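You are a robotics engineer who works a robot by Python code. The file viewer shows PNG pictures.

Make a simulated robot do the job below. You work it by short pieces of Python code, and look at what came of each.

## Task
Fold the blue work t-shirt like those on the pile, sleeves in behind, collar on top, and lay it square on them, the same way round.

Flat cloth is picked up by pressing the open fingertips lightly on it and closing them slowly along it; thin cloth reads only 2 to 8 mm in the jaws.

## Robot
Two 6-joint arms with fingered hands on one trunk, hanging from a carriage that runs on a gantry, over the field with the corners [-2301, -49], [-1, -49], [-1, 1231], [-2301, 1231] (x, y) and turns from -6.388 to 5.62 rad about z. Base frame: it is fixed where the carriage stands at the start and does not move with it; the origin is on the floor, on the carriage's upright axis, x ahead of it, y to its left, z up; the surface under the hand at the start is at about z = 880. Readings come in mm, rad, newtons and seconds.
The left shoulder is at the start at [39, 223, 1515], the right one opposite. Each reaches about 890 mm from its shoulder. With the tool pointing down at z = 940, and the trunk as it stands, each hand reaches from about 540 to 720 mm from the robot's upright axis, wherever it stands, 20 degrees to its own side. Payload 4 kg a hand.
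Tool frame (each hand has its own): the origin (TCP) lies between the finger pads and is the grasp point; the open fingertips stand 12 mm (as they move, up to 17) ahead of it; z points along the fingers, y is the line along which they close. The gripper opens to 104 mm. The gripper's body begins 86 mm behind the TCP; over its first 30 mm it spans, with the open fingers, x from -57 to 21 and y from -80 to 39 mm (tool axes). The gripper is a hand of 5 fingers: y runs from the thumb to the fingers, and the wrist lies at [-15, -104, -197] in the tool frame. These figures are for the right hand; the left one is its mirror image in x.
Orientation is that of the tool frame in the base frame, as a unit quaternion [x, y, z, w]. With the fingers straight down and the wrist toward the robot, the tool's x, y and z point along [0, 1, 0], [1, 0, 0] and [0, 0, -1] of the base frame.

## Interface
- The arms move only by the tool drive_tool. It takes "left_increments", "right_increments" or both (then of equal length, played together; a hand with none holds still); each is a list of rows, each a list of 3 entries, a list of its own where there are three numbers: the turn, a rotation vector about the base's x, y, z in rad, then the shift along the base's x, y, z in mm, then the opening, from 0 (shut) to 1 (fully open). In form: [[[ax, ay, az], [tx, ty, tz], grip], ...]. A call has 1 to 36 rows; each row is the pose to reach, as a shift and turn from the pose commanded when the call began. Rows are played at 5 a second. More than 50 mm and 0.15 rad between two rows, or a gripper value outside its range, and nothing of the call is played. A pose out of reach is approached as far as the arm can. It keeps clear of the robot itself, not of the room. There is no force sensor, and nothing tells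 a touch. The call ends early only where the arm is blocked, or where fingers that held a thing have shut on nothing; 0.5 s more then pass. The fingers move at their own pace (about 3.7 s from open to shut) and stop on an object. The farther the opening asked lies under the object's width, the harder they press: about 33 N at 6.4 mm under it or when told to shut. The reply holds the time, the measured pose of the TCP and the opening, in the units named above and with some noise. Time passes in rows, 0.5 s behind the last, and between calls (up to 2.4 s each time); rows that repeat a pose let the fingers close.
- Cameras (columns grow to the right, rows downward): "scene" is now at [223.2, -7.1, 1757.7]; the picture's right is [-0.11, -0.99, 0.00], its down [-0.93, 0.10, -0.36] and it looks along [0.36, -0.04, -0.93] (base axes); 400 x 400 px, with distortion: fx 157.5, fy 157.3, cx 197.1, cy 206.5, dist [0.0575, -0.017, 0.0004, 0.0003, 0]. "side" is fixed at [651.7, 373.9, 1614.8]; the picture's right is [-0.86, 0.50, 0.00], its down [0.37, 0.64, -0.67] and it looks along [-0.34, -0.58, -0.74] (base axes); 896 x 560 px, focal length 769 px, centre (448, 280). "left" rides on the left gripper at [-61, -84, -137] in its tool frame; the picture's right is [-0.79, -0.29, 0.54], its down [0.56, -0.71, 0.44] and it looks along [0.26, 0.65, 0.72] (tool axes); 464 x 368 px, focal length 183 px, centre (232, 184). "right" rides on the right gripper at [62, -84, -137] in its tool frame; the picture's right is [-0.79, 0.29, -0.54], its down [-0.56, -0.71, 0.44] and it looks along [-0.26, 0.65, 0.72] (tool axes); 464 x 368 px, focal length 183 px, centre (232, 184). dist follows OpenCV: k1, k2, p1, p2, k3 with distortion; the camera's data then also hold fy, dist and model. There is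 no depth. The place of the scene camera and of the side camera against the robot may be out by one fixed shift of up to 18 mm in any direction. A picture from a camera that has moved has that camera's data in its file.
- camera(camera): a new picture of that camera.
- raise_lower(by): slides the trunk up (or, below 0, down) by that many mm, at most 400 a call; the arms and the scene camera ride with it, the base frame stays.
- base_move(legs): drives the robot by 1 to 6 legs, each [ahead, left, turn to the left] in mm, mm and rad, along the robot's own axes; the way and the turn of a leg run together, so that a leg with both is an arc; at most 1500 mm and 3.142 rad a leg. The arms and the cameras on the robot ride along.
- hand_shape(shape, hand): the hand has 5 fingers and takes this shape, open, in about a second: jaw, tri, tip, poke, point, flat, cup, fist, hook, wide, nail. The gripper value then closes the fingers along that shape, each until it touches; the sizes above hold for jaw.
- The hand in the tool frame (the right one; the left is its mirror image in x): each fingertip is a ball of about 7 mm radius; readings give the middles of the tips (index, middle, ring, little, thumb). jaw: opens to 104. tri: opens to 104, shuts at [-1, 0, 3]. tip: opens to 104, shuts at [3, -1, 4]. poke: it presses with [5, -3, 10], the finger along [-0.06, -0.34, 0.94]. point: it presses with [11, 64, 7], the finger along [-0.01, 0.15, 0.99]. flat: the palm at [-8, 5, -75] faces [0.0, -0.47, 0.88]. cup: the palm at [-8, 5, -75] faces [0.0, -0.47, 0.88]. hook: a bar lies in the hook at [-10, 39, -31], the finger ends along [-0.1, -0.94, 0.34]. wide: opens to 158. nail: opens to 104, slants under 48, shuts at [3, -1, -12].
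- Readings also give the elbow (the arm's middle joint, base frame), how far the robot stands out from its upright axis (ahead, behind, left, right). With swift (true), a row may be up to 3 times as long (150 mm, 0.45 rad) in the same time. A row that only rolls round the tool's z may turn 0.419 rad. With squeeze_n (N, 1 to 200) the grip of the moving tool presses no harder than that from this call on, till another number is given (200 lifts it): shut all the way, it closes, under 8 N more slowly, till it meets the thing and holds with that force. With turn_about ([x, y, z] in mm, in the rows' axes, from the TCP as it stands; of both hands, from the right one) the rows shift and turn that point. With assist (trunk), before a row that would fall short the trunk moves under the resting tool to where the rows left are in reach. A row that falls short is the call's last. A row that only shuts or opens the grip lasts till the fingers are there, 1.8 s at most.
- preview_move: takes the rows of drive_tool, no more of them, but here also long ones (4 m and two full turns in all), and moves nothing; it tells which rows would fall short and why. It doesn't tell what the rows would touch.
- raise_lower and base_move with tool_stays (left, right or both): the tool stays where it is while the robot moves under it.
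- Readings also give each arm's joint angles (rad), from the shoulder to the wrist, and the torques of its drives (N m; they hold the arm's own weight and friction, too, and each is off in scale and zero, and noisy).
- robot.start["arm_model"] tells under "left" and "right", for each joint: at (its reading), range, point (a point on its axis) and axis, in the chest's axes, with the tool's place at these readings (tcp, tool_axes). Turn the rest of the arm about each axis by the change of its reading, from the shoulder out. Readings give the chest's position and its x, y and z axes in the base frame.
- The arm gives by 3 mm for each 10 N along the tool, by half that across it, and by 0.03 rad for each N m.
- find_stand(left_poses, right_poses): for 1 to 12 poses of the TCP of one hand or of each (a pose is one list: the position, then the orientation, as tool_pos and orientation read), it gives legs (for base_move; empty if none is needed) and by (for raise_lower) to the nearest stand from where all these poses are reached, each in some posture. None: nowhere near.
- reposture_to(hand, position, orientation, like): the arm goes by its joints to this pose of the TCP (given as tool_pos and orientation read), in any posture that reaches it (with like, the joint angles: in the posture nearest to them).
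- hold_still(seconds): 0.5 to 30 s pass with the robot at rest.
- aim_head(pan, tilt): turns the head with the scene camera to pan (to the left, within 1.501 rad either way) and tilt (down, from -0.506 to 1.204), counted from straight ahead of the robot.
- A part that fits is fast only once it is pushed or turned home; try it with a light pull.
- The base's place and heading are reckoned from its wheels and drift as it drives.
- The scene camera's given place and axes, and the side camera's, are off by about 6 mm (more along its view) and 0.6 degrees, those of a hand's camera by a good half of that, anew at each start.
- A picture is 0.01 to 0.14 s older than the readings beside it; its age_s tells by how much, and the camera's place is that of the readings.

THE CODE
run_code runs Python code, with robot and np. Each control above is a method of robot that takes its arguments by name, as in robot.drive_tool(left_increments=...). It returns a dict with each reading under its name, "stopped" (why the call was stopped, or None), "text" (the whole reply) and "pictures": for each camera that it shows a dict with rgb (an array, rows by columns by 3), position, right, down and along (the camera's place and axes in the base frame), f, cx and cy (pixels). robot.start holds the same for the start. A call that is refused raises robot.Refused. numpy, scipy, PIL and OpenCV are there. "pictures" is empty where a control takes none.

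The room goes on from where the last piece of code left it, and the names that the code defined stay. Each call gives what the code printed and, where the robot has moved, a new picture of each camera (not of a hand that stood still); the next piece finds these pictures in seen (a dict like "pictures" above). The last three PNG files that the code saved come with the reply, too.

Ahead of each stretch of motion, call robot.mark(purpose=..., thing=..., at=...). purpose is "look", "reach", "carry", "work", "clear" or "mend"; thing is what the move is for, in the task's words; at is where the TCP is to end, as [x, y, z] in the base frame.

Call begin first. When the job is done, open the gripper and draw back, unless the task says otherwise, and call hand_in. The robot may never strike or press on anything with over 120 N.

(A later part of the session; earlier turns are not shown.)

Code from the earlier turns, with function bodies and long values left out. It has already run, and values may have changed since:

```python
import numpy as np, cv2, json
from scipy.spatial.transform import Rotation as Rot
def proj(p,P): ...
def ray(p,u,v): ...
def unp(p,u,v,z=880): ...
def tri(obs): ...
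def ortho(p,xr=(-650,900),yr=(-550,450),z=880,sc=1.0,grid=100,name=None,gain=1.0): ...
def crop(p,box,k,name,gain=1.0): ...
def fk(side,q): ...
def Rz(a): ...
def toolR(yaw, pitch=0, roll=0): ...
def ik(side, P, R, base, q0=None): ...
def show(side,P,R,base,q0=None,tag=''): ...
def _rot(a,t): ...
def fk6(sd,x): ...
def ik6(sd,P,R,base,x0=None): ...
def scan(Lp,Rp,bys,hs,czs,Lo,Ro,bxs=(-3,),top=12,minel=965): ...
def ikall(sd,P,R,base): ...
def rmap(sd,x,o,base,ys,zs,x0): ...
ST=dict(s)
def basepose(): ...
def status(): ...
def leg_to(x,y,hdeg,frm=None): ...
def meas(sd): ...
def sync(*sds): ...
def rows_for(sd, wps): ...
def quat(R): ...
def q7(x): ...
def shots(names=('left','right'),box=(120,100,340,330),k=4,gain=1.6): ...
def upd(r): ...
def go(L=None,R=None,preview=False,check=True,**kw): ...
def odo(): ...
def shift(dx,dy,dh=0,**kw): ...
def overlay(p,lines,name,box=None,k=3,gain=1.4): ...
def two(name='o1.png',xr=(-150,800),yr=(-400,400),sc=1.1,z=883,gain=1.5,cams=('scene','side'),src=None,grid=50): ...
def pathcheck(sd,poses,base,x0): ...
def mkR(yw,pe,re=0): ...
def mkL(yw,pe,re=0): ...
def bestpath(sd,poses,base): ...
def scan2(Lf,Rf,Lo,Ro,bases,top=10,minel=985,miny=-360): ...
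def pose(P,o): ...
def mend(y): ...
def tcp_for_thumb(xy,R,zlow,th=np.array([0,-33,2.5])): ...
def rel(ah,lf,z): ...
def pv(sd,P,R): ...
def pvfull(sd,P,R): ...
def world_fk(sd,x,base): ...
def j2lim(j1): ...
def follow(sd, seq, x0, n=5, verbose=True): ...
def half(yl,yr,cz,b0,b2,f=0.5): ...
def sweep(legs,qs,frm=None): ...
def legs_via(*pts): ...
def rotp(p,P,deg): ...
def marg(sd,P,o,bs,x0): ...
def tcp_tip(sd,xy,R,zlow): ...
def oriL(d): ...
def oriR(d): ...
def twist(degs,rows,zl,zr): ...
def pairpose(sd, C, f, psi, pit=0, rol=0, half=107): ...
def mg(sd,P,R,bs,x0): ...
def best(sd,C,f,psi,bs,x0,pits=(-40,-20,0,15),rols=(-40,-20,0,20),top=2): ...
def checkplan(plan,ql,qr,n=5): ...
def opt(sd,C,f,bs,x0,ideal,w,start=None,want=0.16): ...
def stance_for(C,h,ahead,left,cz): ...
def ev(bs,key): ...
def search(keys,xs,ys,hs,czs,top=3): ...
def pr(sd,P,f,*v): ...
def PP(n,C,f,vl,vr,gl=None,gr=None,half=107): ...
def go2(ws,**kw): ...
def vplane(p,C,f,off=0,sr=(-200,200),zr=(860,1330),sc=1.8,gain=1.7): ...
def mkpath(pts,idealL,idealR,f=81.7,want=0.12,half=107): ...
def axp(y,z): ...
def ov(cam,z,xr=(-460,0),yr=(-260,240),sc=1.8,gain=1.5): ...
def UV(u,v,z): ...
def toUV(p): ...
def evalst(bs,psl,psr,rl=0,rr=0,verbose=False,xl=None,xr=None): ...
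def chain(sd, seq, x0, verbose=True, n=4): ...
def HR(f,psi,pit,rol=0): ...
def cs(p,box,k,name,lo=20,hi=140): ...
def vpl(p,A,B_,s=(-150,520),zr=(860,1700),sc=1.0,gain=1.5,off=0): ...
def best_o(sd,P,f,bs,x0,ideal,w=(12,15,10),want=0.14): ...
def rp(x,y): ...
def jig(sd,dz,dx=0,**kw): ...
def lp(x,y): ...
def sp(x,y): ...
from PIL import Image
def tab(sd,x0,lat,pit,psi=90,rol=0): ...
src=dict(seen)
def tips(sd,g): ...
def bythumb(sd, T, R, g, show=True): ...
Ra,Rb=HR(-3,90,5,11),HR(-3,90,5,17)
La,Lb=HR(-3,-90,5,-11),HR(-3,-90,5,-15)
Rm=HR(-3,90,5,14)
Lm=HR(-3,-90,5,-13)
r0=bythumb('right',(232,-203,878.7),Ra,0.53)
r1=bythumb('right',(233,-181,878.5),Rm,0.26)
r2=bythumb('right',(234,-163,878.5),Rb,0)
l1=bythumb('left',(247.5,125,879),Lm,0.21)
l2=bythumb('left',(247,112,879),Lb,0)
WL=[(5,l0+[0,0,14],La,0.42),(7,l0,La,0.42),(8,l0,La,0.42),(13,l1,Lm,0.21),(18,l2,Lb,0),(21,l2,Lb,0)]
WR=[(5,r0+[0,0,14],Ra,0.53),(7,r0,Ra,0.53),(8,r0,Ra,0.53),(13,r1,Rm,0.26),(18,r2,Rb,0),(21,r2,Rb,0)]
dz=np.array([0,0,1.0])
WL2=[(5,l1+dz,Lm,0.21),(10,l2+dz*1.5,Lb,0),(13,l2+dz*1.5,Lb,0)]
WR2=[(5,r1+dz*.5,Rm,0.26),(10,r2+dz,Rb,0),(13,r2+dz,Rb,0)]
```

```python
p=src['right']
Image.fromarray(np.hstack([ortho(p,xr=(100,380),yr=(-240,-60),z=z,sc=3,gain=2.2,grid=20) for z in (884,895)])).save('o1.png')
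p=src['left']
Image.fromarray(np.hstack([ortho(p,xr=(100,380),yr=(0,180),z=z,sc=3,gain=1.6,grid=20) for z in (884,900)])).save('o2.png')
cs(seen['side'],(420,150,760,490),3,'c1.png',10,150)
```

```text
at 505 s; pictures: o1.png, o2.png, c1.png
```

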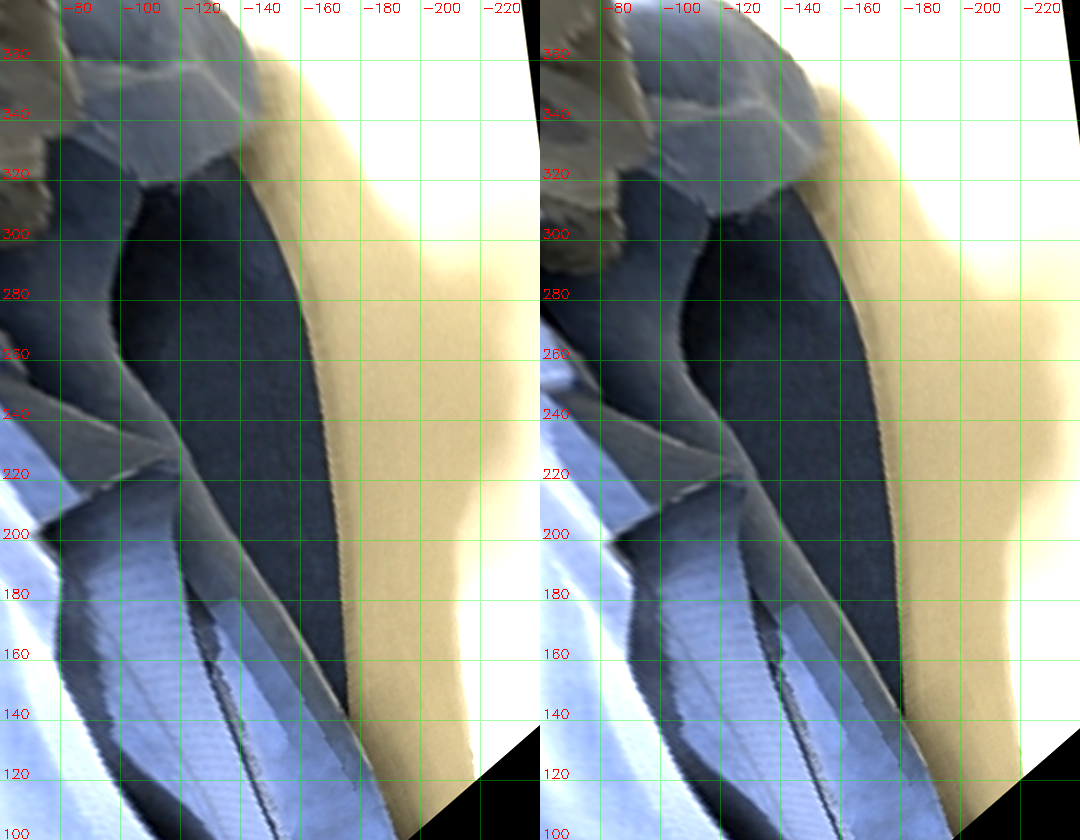

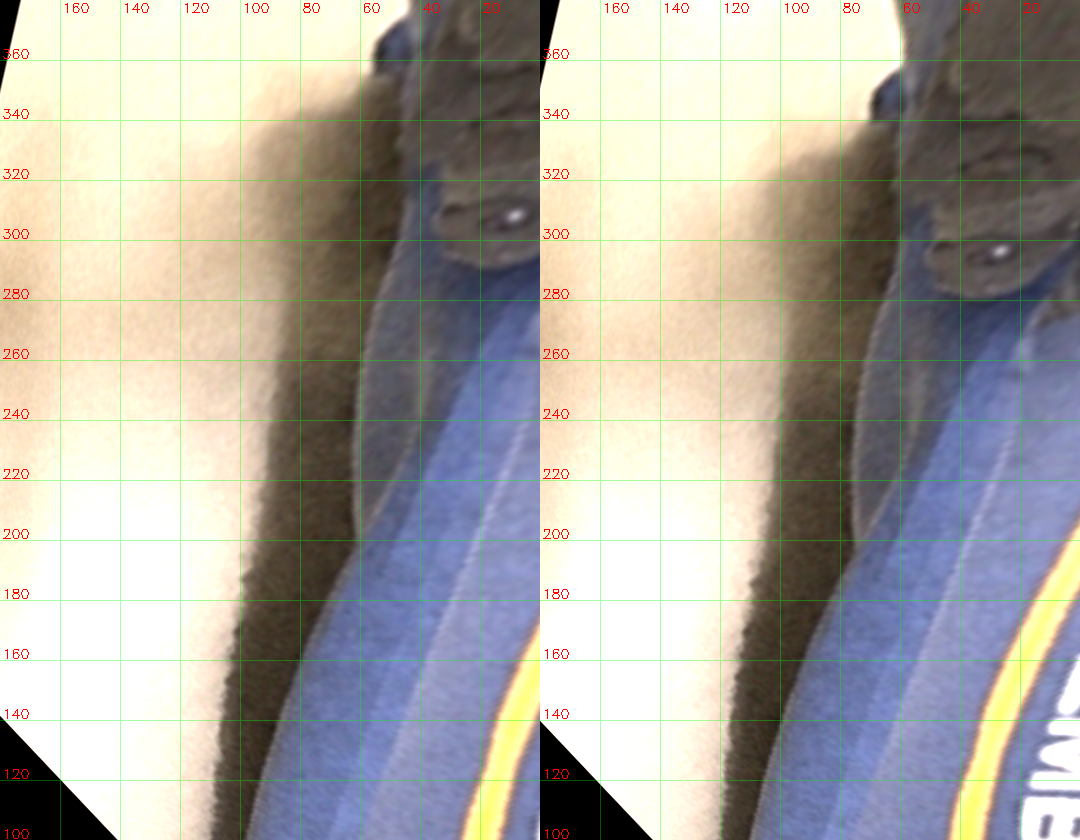

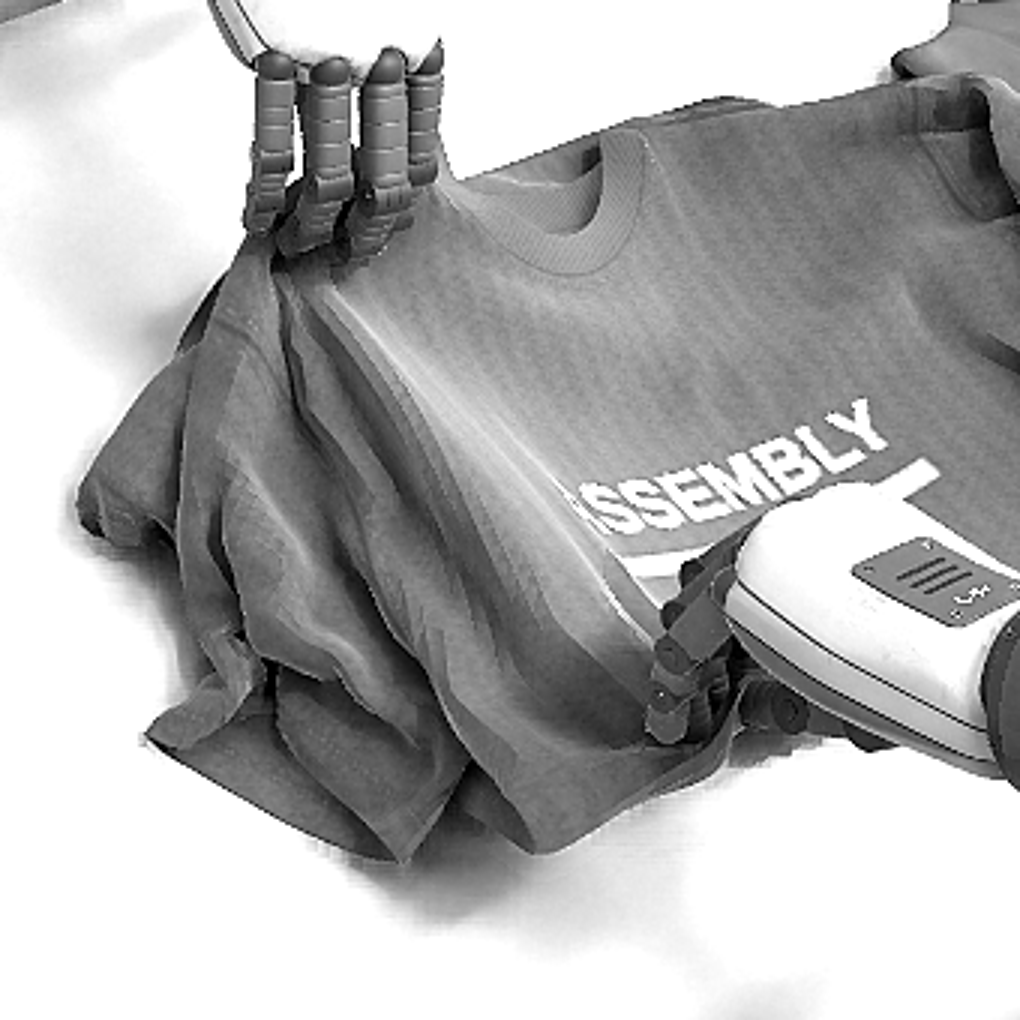

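```python
robot.mark(purpose='mend',thing='blue work t-shirt',at=[233,-126,912])
La=HR(-3,-90,4,-6);Ra=HR(-3,90,4,6)
r=go([(4,[246,128,925],HR(-3,-90,6,-10),0),(6,[246,136,903],La,0),(11,[246,138,906],La,0.3),(16,[246,138,916],La,0.56),(17,[246,138,916],La,0.56)],
     [(4,[233,-135,927],HR(-3,90,6,10),0),(6,[233,-124,905],Ra,0),(11,[233,-127,908],Ra,0.3),(16,[233,-131,918],Ra,0.58),(17,[233,-131,918],Ra,0.58)]);status()
for sd in ('left','right'):
    src[sd]=robot.camera(camera=sd)['pictures'][sd];print(ST[sd+'_fingertips'])
crop(src['right'],(60,130,320,320),4,'c1.png',2.0);crop(src['left'],(150,130,410,320),4,'c2.png',1.7)
Image.fromarray(np.hstack([ortho(src['right'],xr=(120,320),yr=(-220,-60),z=884,sc=3.2,gain=2.2,grid=20),ortho(src['left'],xr=(120,320),yr=(40,200),z=890,sc=3.2,gain=1.6,grid=20)])).save('o1.png')
```

```text
left cmd [246. 138. 916.] meas-cmd [0.5 0.3 0.1] rot err [-0.002  0.003  0.   ] open 56.0
right cmd [ 233. -131.  918.] meas-cmd [ 0.9 -0.1  0.9] rot err [-0.001  0.004  0.004] open 58.3
left [246.5, 138.3, 916.1] open 56.0 q [ 0.485  0.175  0.717 -2.201  1.351  1.185] elbow [-42.0, 278.0, 1197.0] tq [15.6   0.9   7.77  1.32  0.29  0.01]
right [233.9, -131.1, 918.9] open 58.3 q [ 0.489  0.093  0.74  -2.272  1.328  1.236] elbow [-69.0, -259.0, 1194.0] tq [21.5   0.99  5.08  1.78  0.31 -0.06]
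base [-284.1, 8.0, -0.059] chest [-282.0, 8.2, 1482.5] t 509.8
[[-8.5, 36.1, 3.9], [9.8, 35.5, 4.0], [28.8, 37.0, 1.2], [50.8, 36.7, -11.7], [0.0, -37.4, 3.2]]
[[9.0, 36.7, 4.1], [-10.3, 36.7, 4.0], [-28.9, 36.8, 0.0], [-50.4, 37.2, -12.4], [-0.6, -38.0, 3.3]]
at 510 s; pictures: scene, right, left, side, c1.png, c2.png, o1.png
```

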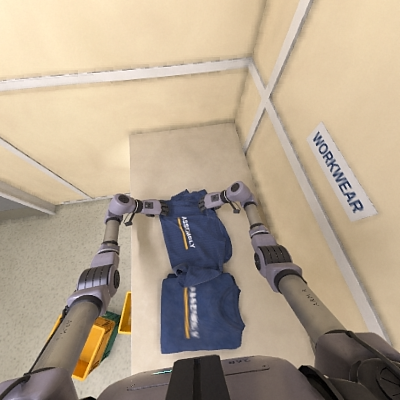

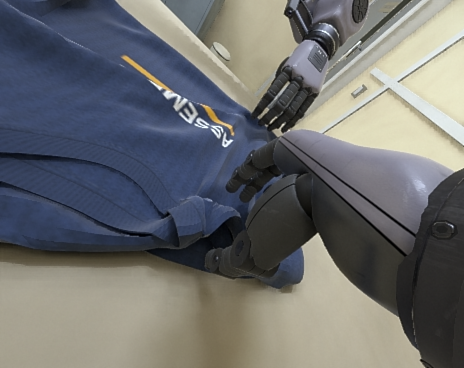

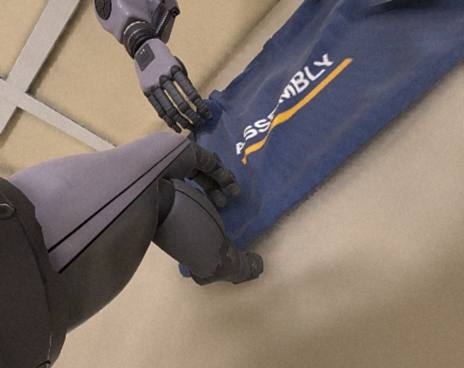

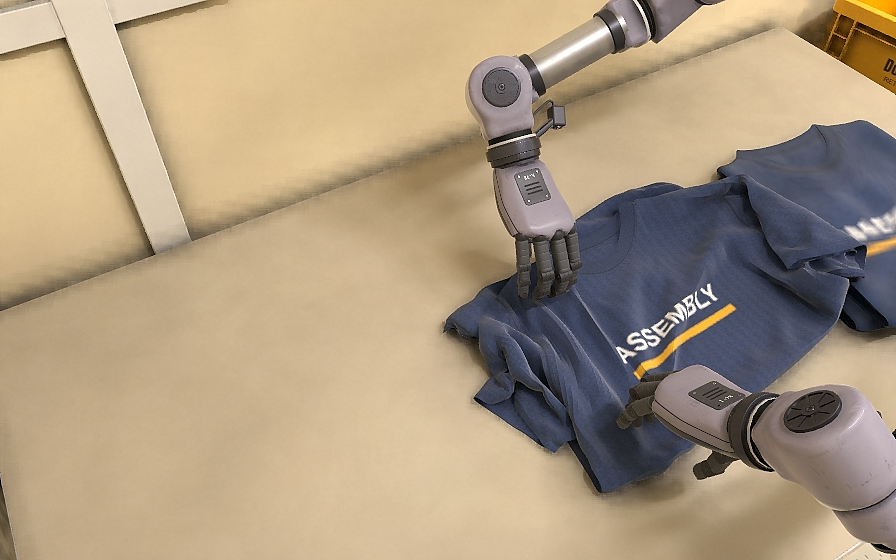

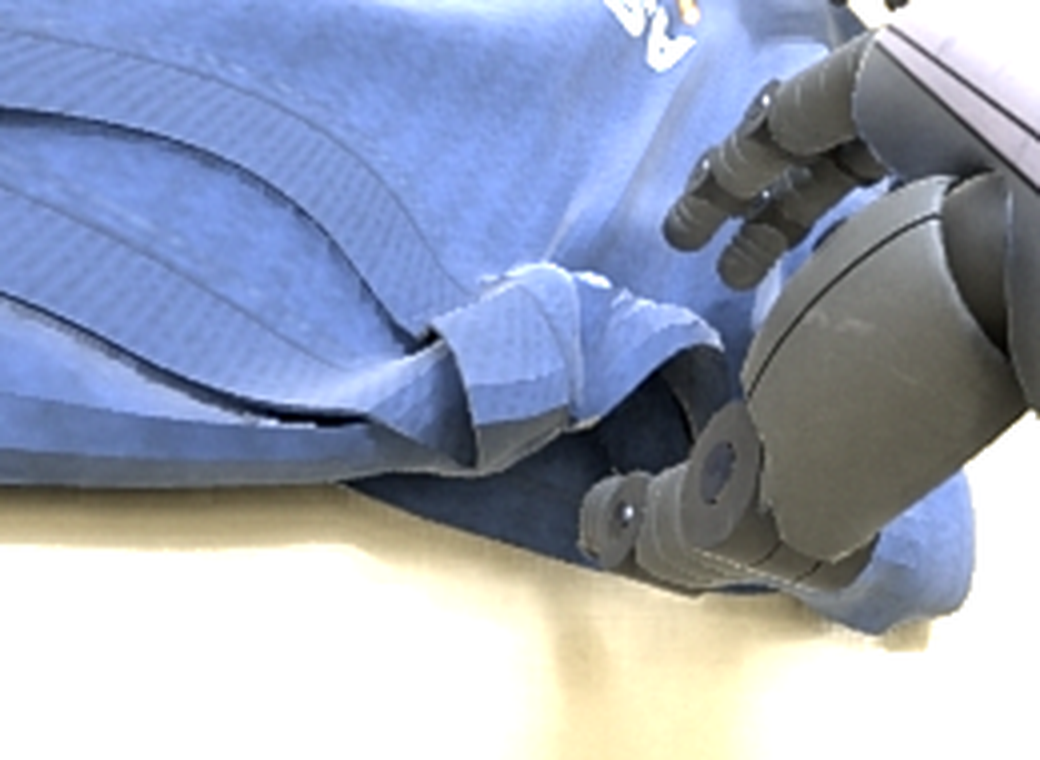

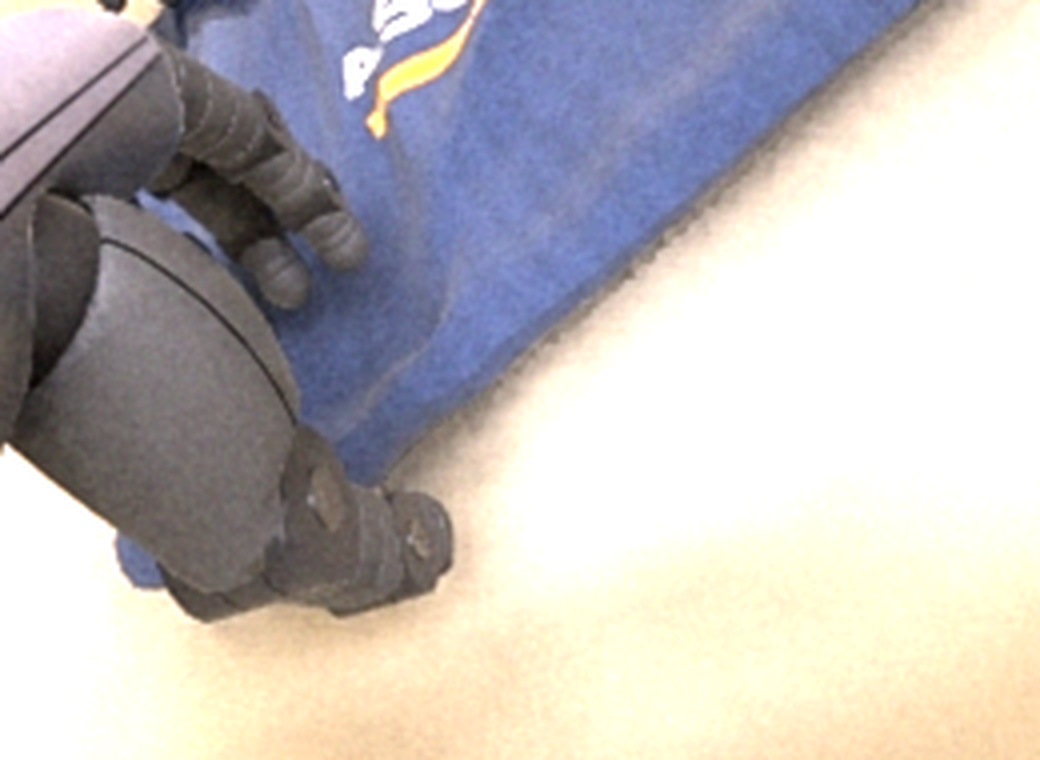

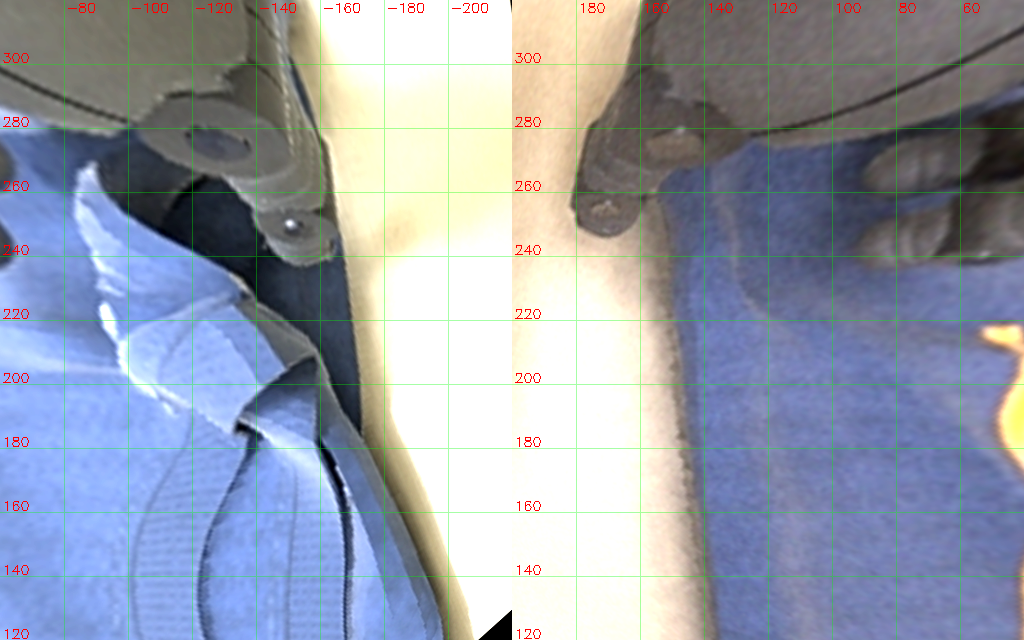

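```python
Ra=HR(-3,90,3,5);La=HR(-3,-90,3,-5)
r0=bythumb('right',(233,-164,878.5),Ra,0.48);l0=bythumb('left',(248,166,878.5),La,0.40)
robot.mark(purpose='mend',thing='blue work t-shirt',at=[float(v) for v in r0])
r=go([(3,l0+[0,0,12],La,0.40),(5,l0,La,0.40)],[(3,r0+[0,0,14],Ra,0.48),(5,r0,Ra,0.48)]);status()
def tipsW(sd):
    P=np.array(ST[sd+'_tool_pos']);R=Rot.from_quat(ST[sd+'_orientation']).as_matrix()
    return (P+np.array(ST[sd+'_fingertips'])@R.T-[0,0,7]).round(1).tolist()
for sd in ('left','right'):
    src[sd]=robot.camera(camera=sd)['pictures'][sd];print(ST[sd+'_fingertips'],tipsW(sd))
crop(src['right'],(60,130,320,320),4,'c1.png',2.0);crop(src['left'],(150,130,410,320),4,'c2.png',1.7)
```

```text
right g 0.48 TCP [ 234.6 -131.6  890.9] index [227.9 -99.1 882.2] middle [246.3 -99.2 883.2]
left g 0.4 TCP [246.4 137.7 890.6] index [237.  110.2 881.6] middle [254.9 108.6 882.6]
left cmd [246.4 137.7 890.6] meas-cmd [ 2.4 -0.9  3.4] rot err [-0.003  0.004  0.004] open 38.3
right cmd [ 234.6 -131.6  890.9] meas-cmd [ 2.3 -0.3  4. ] rot err [-0.002 -0.003  0.   ] open 49.0
left [248.8, 136.8, 894.0] open 38.3 q [ 0.543  0.161  0.552 -2.217  1.286  1.115] elbow [-25.0, 272.0, 1208.0] tq [12.82  1.18  6.49  0.14 -0.37 -0.17]
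right [236.9, -131.9, 894.9] open 49.0 q [ 0.546  0.082  0.569 -2.281  1.25   1.164] elbow [-53.0, -256.0, 1206.0] tq [17.81  1.31  3.3   0.54 -0.26 -0.23]
base [-284.1, 8.0, -0.059] chest [-281.8, 8.0, 1482.8] t 511.3
[[-8.2, 26.7, 4.0], [9.6, 28.3, 3.7], [27.9, 27.4, -0.8], [48.4, 27.3, -12.4], [-1.2, -22.8, 1.8]] [[239.5, 110.2, 885.1], [257.2, 107.9, 886.4], [275.3, 108.4, 891.6], [295.2, 108.7, 904.1], [248.8, 159.4, 883.1]]
[[8.1, 32.1, 3.2], [-10.3, 32.3, 3.9], [-29.9, 31.5, 0.3], [-49.2, 32.8, -12.1], [1.8, -32.1, 3.3]] [[230.7, -99.2, 887.0], [249.1, -100.0, 887.4], [268.3, -102.2, 892.0], [286.9, -103.0, 905.5], [233.7, -163.5, 881.8]]
at 511 s; pictures: scene, right, left, side, c1.png, c2.png
```

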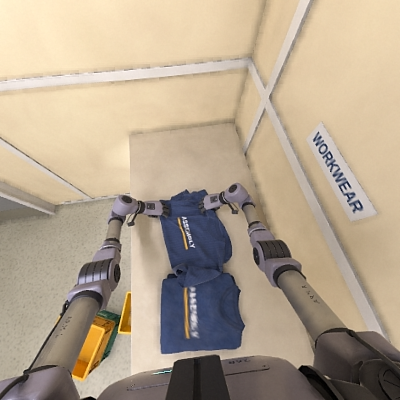

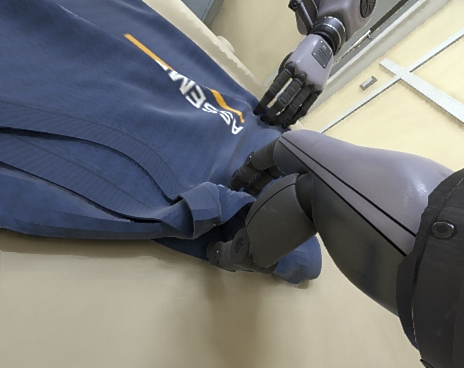

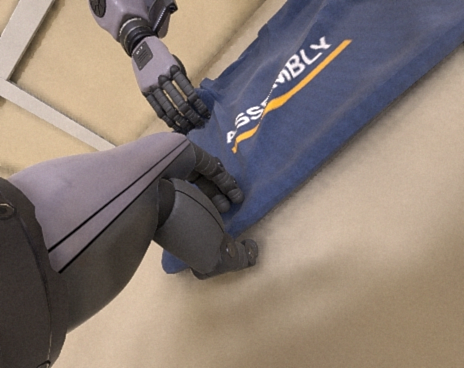

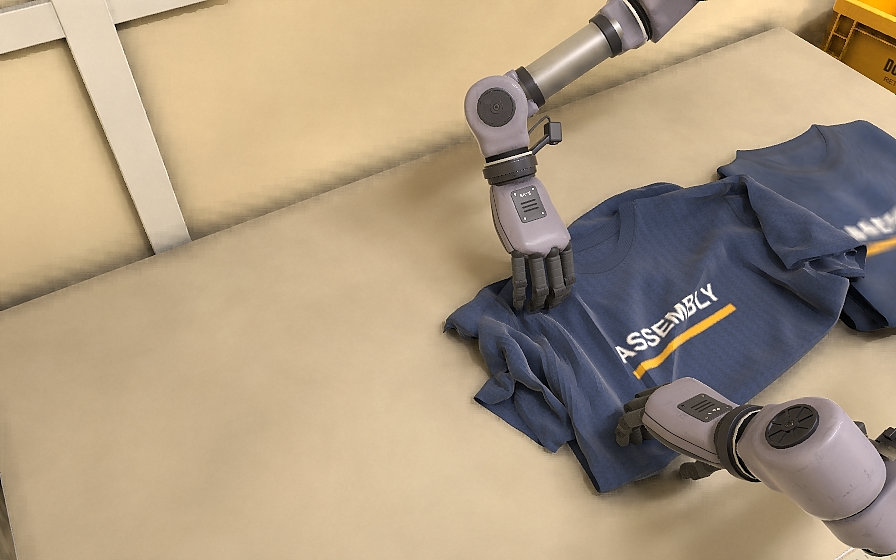

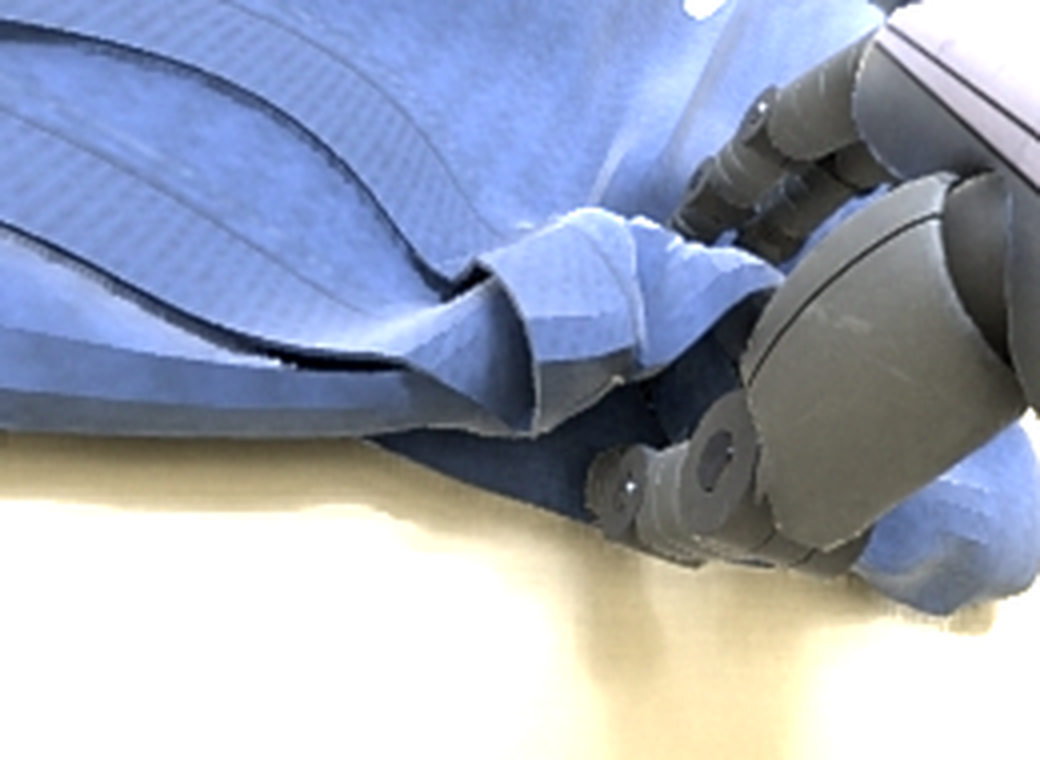

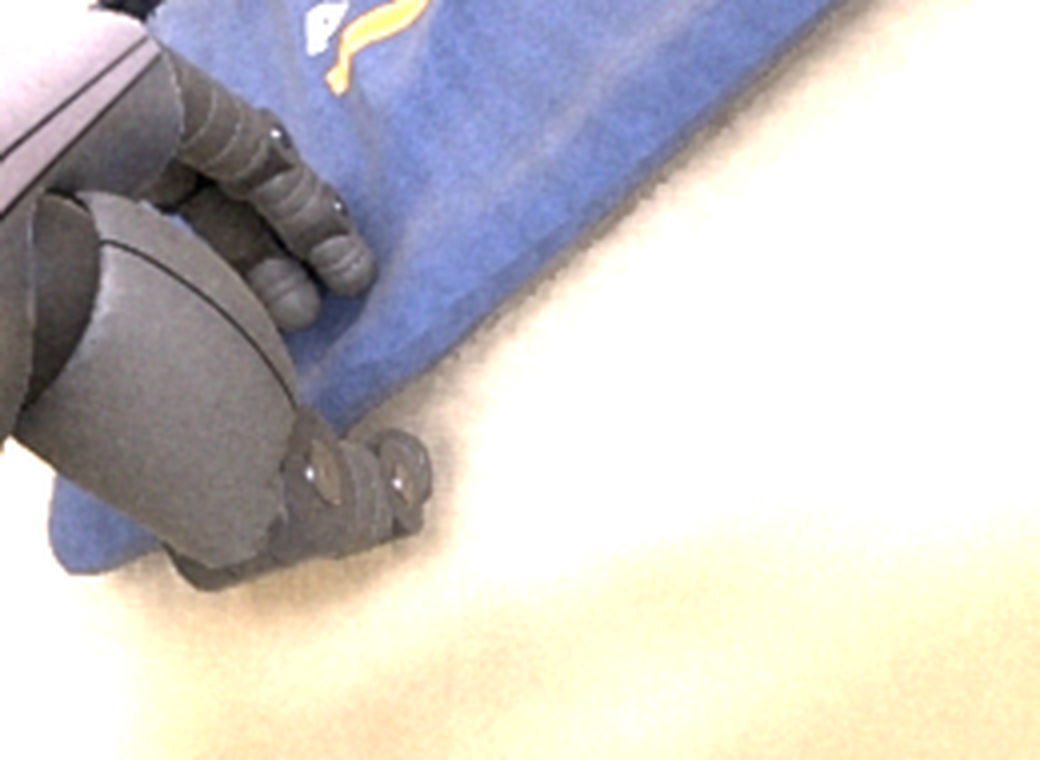

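```python
Rb=HR(-3,90,3,2);Lb=HR(-3,-90,3,-2);Rc=HR(-3,90,3,6);Lc=HR(-3,-90,3,-6)
ra=bythumb('right',(233,-161,878.5),Rb,0.45);rb=bythumb('right',(233.5,-140,878.3),Rb,0.22);rc=bythumb('right',(234,-119,878.3),Rc,0)
la=bythumb('left',(248,163,878.7),Lb,0.37);lb=bythumb('left',(247.5,146,878.5),Lb,0.18);lc=bythumb('left',(247,129,878.5),Lc,0)
robot.mark(purpose='mend',thing='blue work t-shirt',at=[float(v) for v in rc])
r=go([(1,la,Lb,0.37),(6,lb,Lb,0.18),(11,lc,Lc,0),(14,lc,Lc,0)],[(1,ra,Rb,0.45),(6,rb,Rb,0.22),(11,rc,Rc,0),(14,rc,Rc,0)]);status()
for sd in ('left','right'):
    src[sd]=robot.camera(camera=sd)['pictures'][sd];print(ST[sd+'_fingertips'],tipsW(sd))
crop(src['right'],(60,130,320,320),4,'c1.png',2.0);crop(src['left'],(150,130,410,320),4,'c2.png',1.7)
```

```text
right g 0.45 TCP [ 234.5 -129.9  889.1] index [227.9 -99.1 878.8] middle [246.1 -99.2 879.7]
right g 0.22 TCP [ 234.4 -120.8  888.7] index [ 228.4 -101.9  878. ] middle [ 245.3 -102.4  878.9]
right g 0 TCP [ 234.2 -111.4  889.1] index [ 228.9 -103.7  878.6] middle [ 244.6 -104.6  879.4]
left g 0.37 TCP [246.5 136.  889.3] index [237.3 110.2 878.8] middle [255.  108.6 879.7]
left g 0.18 TCP [246.5 128.8 888.9] index [238.9 112.7 878.1] middle [255.6 111.6 879. ]
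left g 0 TCP [246.4 121.4 889.3] index [240.3 114.3 878.8] middle [256.  113.5 879.6]
left cmd [246.4 121.4 889.3] meas-cmd [3.2 2.  4.3] rot err [ 0.004 -0.001 -0.   ] open 6.1
right cmd [ 234.2 -111.4  889.1] meas-cmd [ 2.5 -0.6  3.6] rot err [-0.001  0.003  0.007] open 8.8
left [249.6, 123.4, 893.6] open 6.1 q [ 0.548  0.14   0.543 -2.218  1.274  1.115] elbow [-24.0, 265.0, 1207.0] tq [11.8  -2.83  5.68  0.29 -0.22 -0.07]
right [236.7, -112.0, 892.7] open 8.8 q [ 0.557  0.054  0.536 -2.281  1.232  1.155] elbow [-49.0, -247.0, 1207.0] tq [18.48 -1.32  3.37  0.87  0.09 -0.13]
base [-284.1, 8.1, -0.059] chest [-281.4, 8.5, 1482.5] t 514.8
[[-5.7, 11.4, 4.0], [10.2, 10.3, 3.1], [26.3, 5.9, 0.8], [44.3, 5.8, -12.7], [-2.4, -1.4, -1.3]] [[243.5, 111.9, 883.5], [259.4, 112.4, 885.1], [275.6, 116.2, 887.8], [292.9, 116.8, 902.1], [247.2, 125.0, 887.6]]
[[7.1, 10.5, 2.9], [-10.4, 12.4, 2.8], [-27.2, 8.9, 0.6], [-45.0, 9.2, -11.2], [0.0, -4.1, -0.2]] [[230.3, -100.9, 883.5], [247.8, -99.9, 884.7], [264.3, -104.5, 887.4], [281.4, -106.3, 900.0], [236.5, -116.1, 885.5]]
at 515 s; pictures: scene, right, left, side, c1.png, c2.png
```

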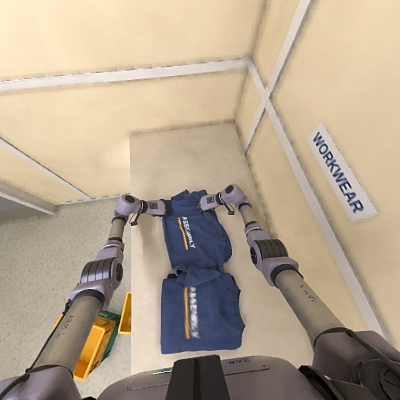

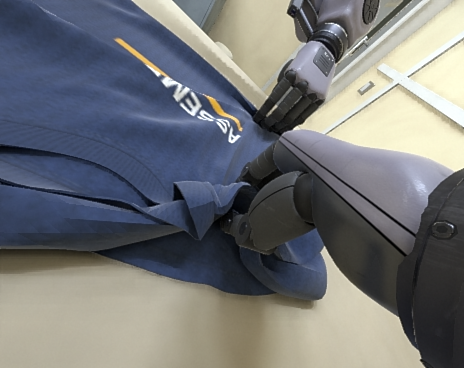

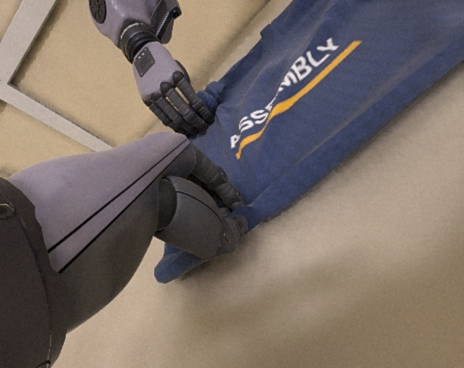

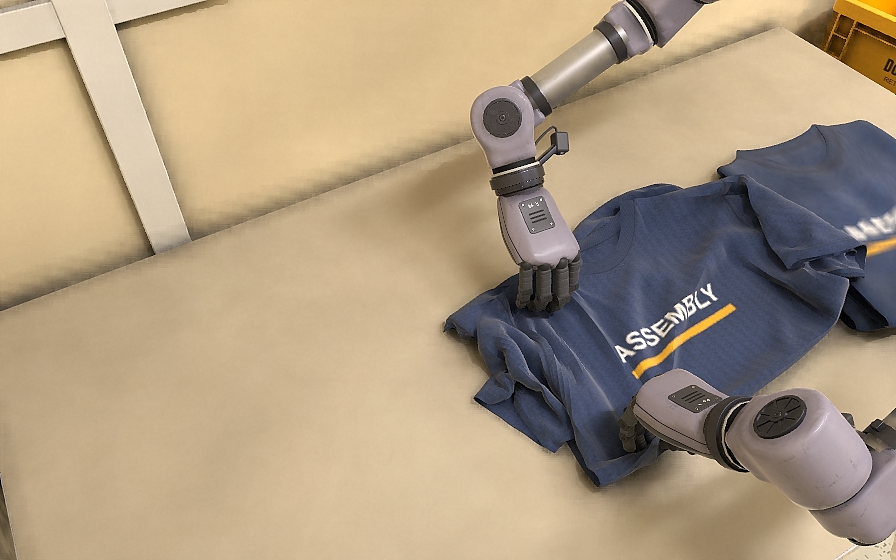

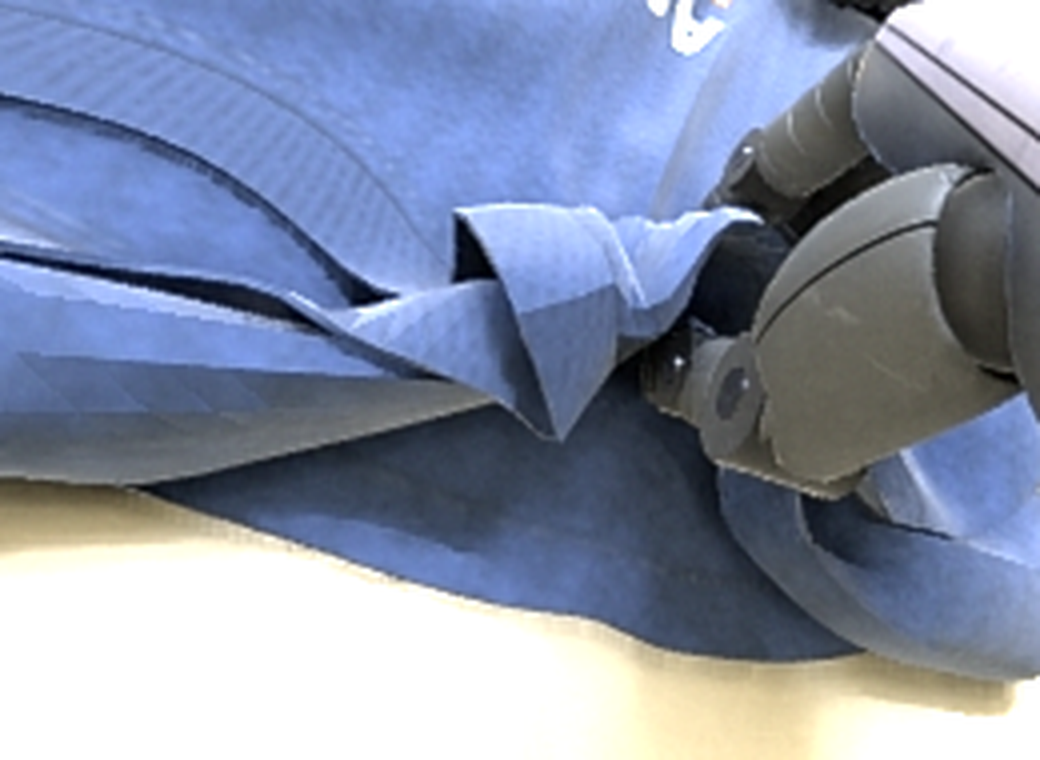

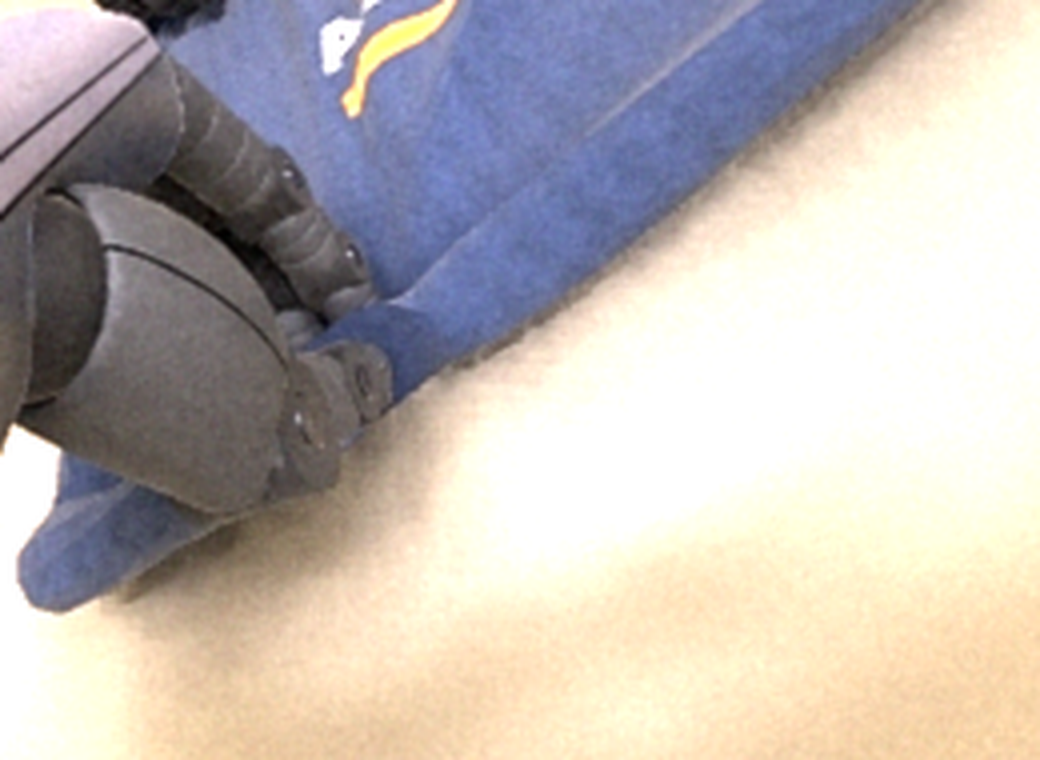

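```python
ortho(src['right'],xr=(120,320),yr=(-220,-60),z=883,sc=4,gain=2.2,grid=20,name='o1.png');
```

```text
at 515 s; pictures: o1.png
```

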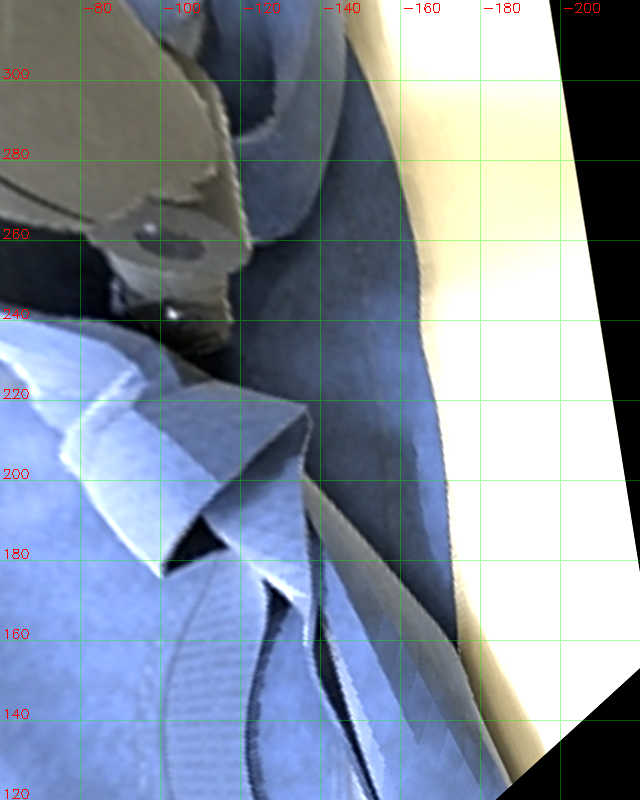

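```python
def Rr(ro): return HR(-3,90,0,ro)
pa=bythumb('right',(234,-121,885),Rr(6),0.0);pb=bythumb('right',(234,-148,889),Rr(4),0.3);pc=bythumb('right',(234,-174,888),Rr(3.6),0.55)
pd=bythumb('right',(234,-174,877.5),Rr(3.6),0.55);pe=bythumb('right',(234,-143,877.3),Rr(6.3),0.25)
robot.mark(purpose='mend',thing='blue work t-shirt',at=[float(v) for v in pe])
lh=np.array([247,121.5,895])
r=go([(2,lh,Lc,0),(22,lh,Lc,0)],[(1,pa,Rr(6),0.04),(6,pb,Rr(4),0.3),(11,pc,Rr(3.6),0.55),(12,pc,Rr(3.6),0.55),(14,pd,Rr(3.6),0.55),(15,pd,Rr(3.6),0.55),(22,pe,Rr(6.3),0.25)]);status()
for sd in ('left','right'):
    src[sd]=robot.camera(camera=sd)['pictures'][sd];print(ST[sd+'_fingertips'],tipsW(sd))
crop(src['right'],(60,130,320,320),4,'c1.png',2.2)
```

```text
right g 0.0 TCP [ 234.4 -113.4  895.8] index [ 228.8 -105.7  885.6] middle [ 244.6 -106.5  885.6]
right g 0.3 TCP [ 235.2 -124.8  900.3] index [ 228.8 -101.6  890.9] middle [ 246.2 -102.   890.9]
right g 0.55 TCP [ 235.9 -137.8  899.7] index [ 228.9 -101.8  891.1] middle [ 247.6 -101.9  891. ]
right g 0.55 TCP [ 235.9 -137.8  889.2] index [ 228.9 -101.8  880.6] middle [ 247.6 -101.9  880.5]
right g 0.25 TCP [ 235.1 -122.5  889.3] index [ 228.8 -101.9  880.5] middle [ 245.9 -102.4  880.6]
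left cmd [247.  121.5 895. ] meas-cmd [0.5 0.4 0.7] rot err [ 0.006 -0.001  0.002] open 2.2
right cmd [ 235.1 -122.5  889.3] meas-cmd [2.4 0.6 3. ] rot err [ 0.004 -0.001  0.004] open 17.3
left [247.5, 121.9, 895.7] open 2.2 q [ 0.531  0.138  0.581 -2.225  1.285  1.136] elbow [-28.0, 265.0, 1204.0] tq [14.09 -0.75  6.96  0.91  0.43 -0.04]
right [237.5, -121.9, 892.3] open 17.3 q [ 0.632  0.07   0.393 -2.264  1.239  1.122] elbow [-29.0, -254.0, 1223.0] tq [19.73  2.13  3.18  0.47 -0.22 -0.11]
base [-284.1, 8.1, -0.059] chest [-281.6, 8.3, 1482.5] t 520.4
[[-7.1, 12.7, 4.6], [9.8, 9.5, 4.0], [25.8, 4.5, 0.7], [44.7, 4.9, -12.2], [-2.1, -1.3, 0.5]] [[240.0, 109.1, 885.0], [257.0, 111.6, 886.2], [273.0, 116.2, 889.8], [291.3, 116.2, 903.6], [245.5, 123.2, 888.0]]
[[8.0, 12.2, 3.0], [-10.2, 15.7, 2.7], [-26.7, 13.2, 0.5], [-46.0, 12.9, -12.1], [-0.2, -11.3, 1.8]] [[230.1, -109.1, 883.7], [248.5, -106.5, 884.4], [264.8, -110.0, 886.3], [284.0, -112.7, 898.8], [237.2, -132.9, 882.2]]
at 520 s; pictures: scene, right, left, side, c1.png
```

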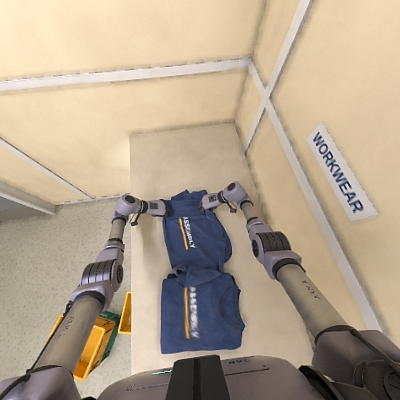

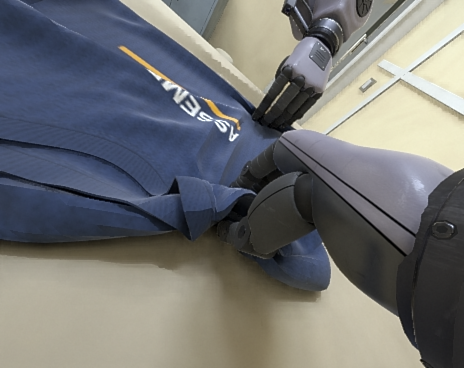

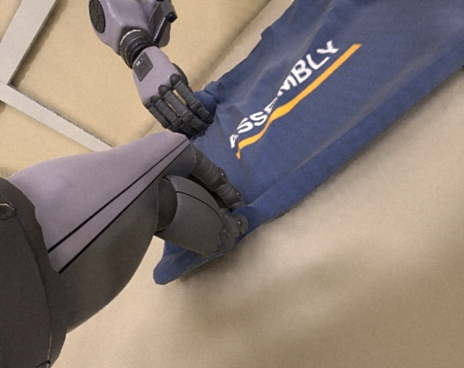

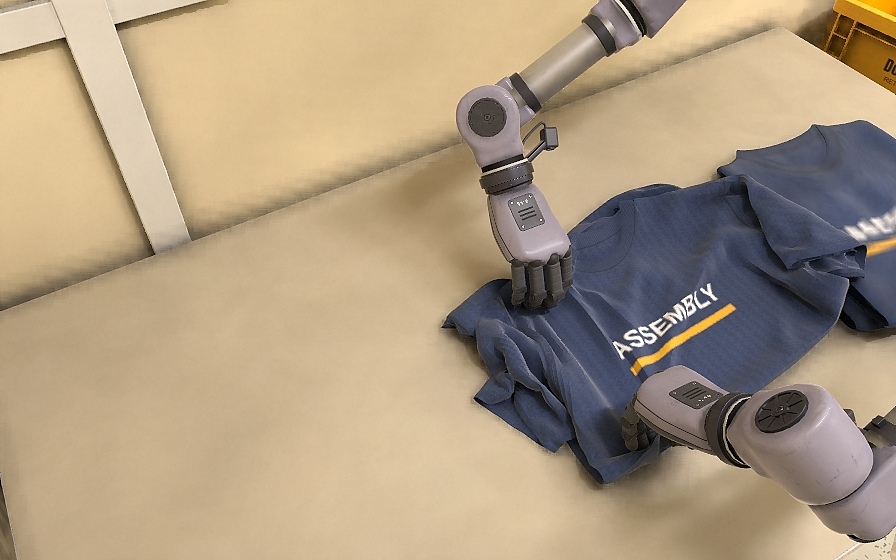

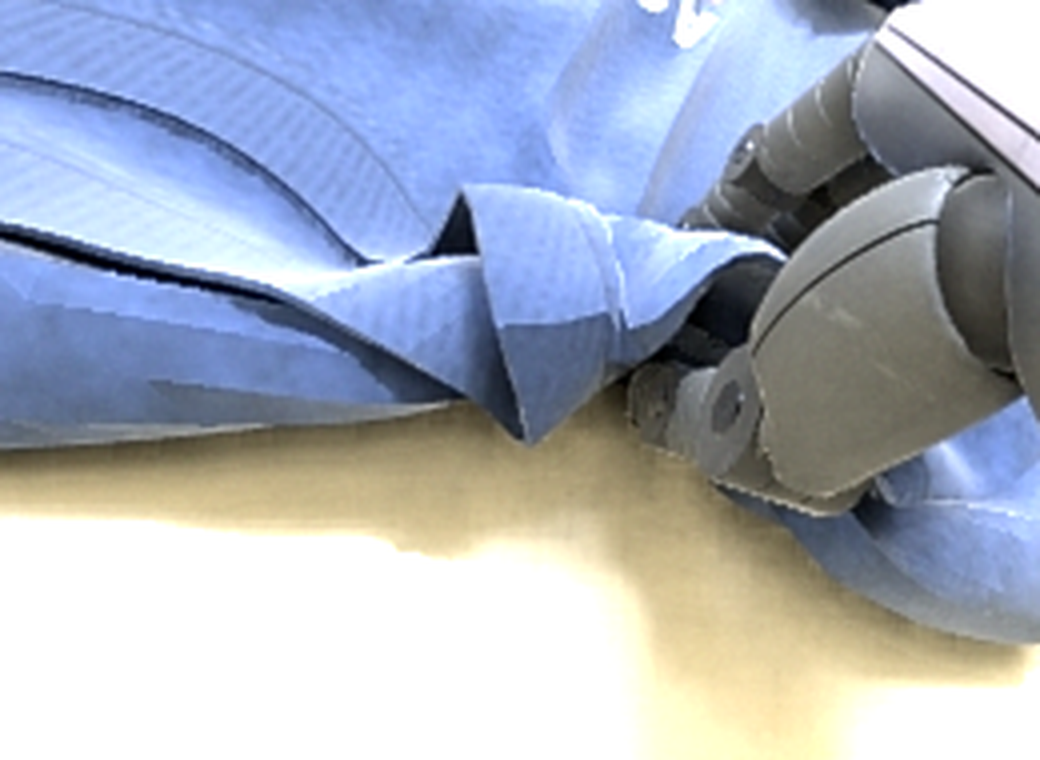

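```python
pf=bythumb('right',(234,-121,877.5),Rr(10),0.0)
robot.mark(purpose='mend',thing='blue work t-shirt',at=[float(v) for v in pf])
r=go(R=[(5,pf,Rr(10),0),(8,pf,Rr(10),0)]);print(ST['right_opening'],tipsW('right'))
robot.mark(purpose='carry',thing='blue work t-shirt',at=[240,4,975])
r=go([(7,[246,122,975],HR(-3,-90,10,-12),0)],[(7,[234,-114,975],HR(-3,90,10,12),0)]);status()
for sd in ('left','right'):
    src[sd]=robot.camera(camera=sd)['pictures'][sd];print(ST[sd+'_fingertips'])
crop(src['right'],(40,110,360,360),4,'c1.png',2.0);crop(src['left'],(120,110,440,360),4,'c2.png',1.8)
```

```text
right g 0.0 TCP [ 234.4 -113.7  888.8] index [ 228.8 -105.8  879.1] middle [ 244.6 -106.6  879.1]
right cmd [ 234.4 -113.7  888.8] meas-cmd [ 3.  -1.6  3.6] rot err [0.002 0.    0.004] open 4.7
4.7 [[232.1, -105.7, 884.4], [247.7, -106.2, 884.2], [264.0, -110.6, 885.7], [281.6, -113.6, 898.6], [237.1, -122.2, 883.0]]
left cmd [246. 122. 975.] meas-cmd [-0.5  0.6  0.1] rot err [ 0.001  0.001 -0.004] open 2.2
right cmd [ 234. -114.  975.] meas-cmd [1.1 0.1 1. ] rot err [-0.004 -0.002  0.004] open 3.4
left [245.5, 122.6, 975.1] open 2.2 q [ 0.374  0.194  1.021 -2.075  1.403  1.272] elbow [-74.0, 286.0, 1179.0] tq [13.82  0.49  9.1   1.47  0.01  0.  ]
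right [235.1, -113.9, 976.0] open 3.4 q [ 0.379  0.098  1.038 -2.168  1.379  1.311] elbow [-102.0, -259.0, 1176.0] tq [20.74  1.69  5.36  2.02  0.1  -0.02]
base [-284.0, 8.0, -0.059] chest [-281.9, 8.3, 1482.5] t 524.6
[[-7.1, 12.7, 4.6], [9.8, 9.5, 4.0], [25.8, 4.5, 0.7], [44.7, 4.9, -12.2], [-2.1, -1.3, 0.5]]
[[5.8, 9.5, 4.8], [-9.7, 9.8, 3.3], [-26.3, 4.0, -1.3], [-44.2, 5.0, -12.2], [1.1, -5.7, 1.0]]
at 525 s; pictures: scene, right, left, side, c1.png, c2.png
```

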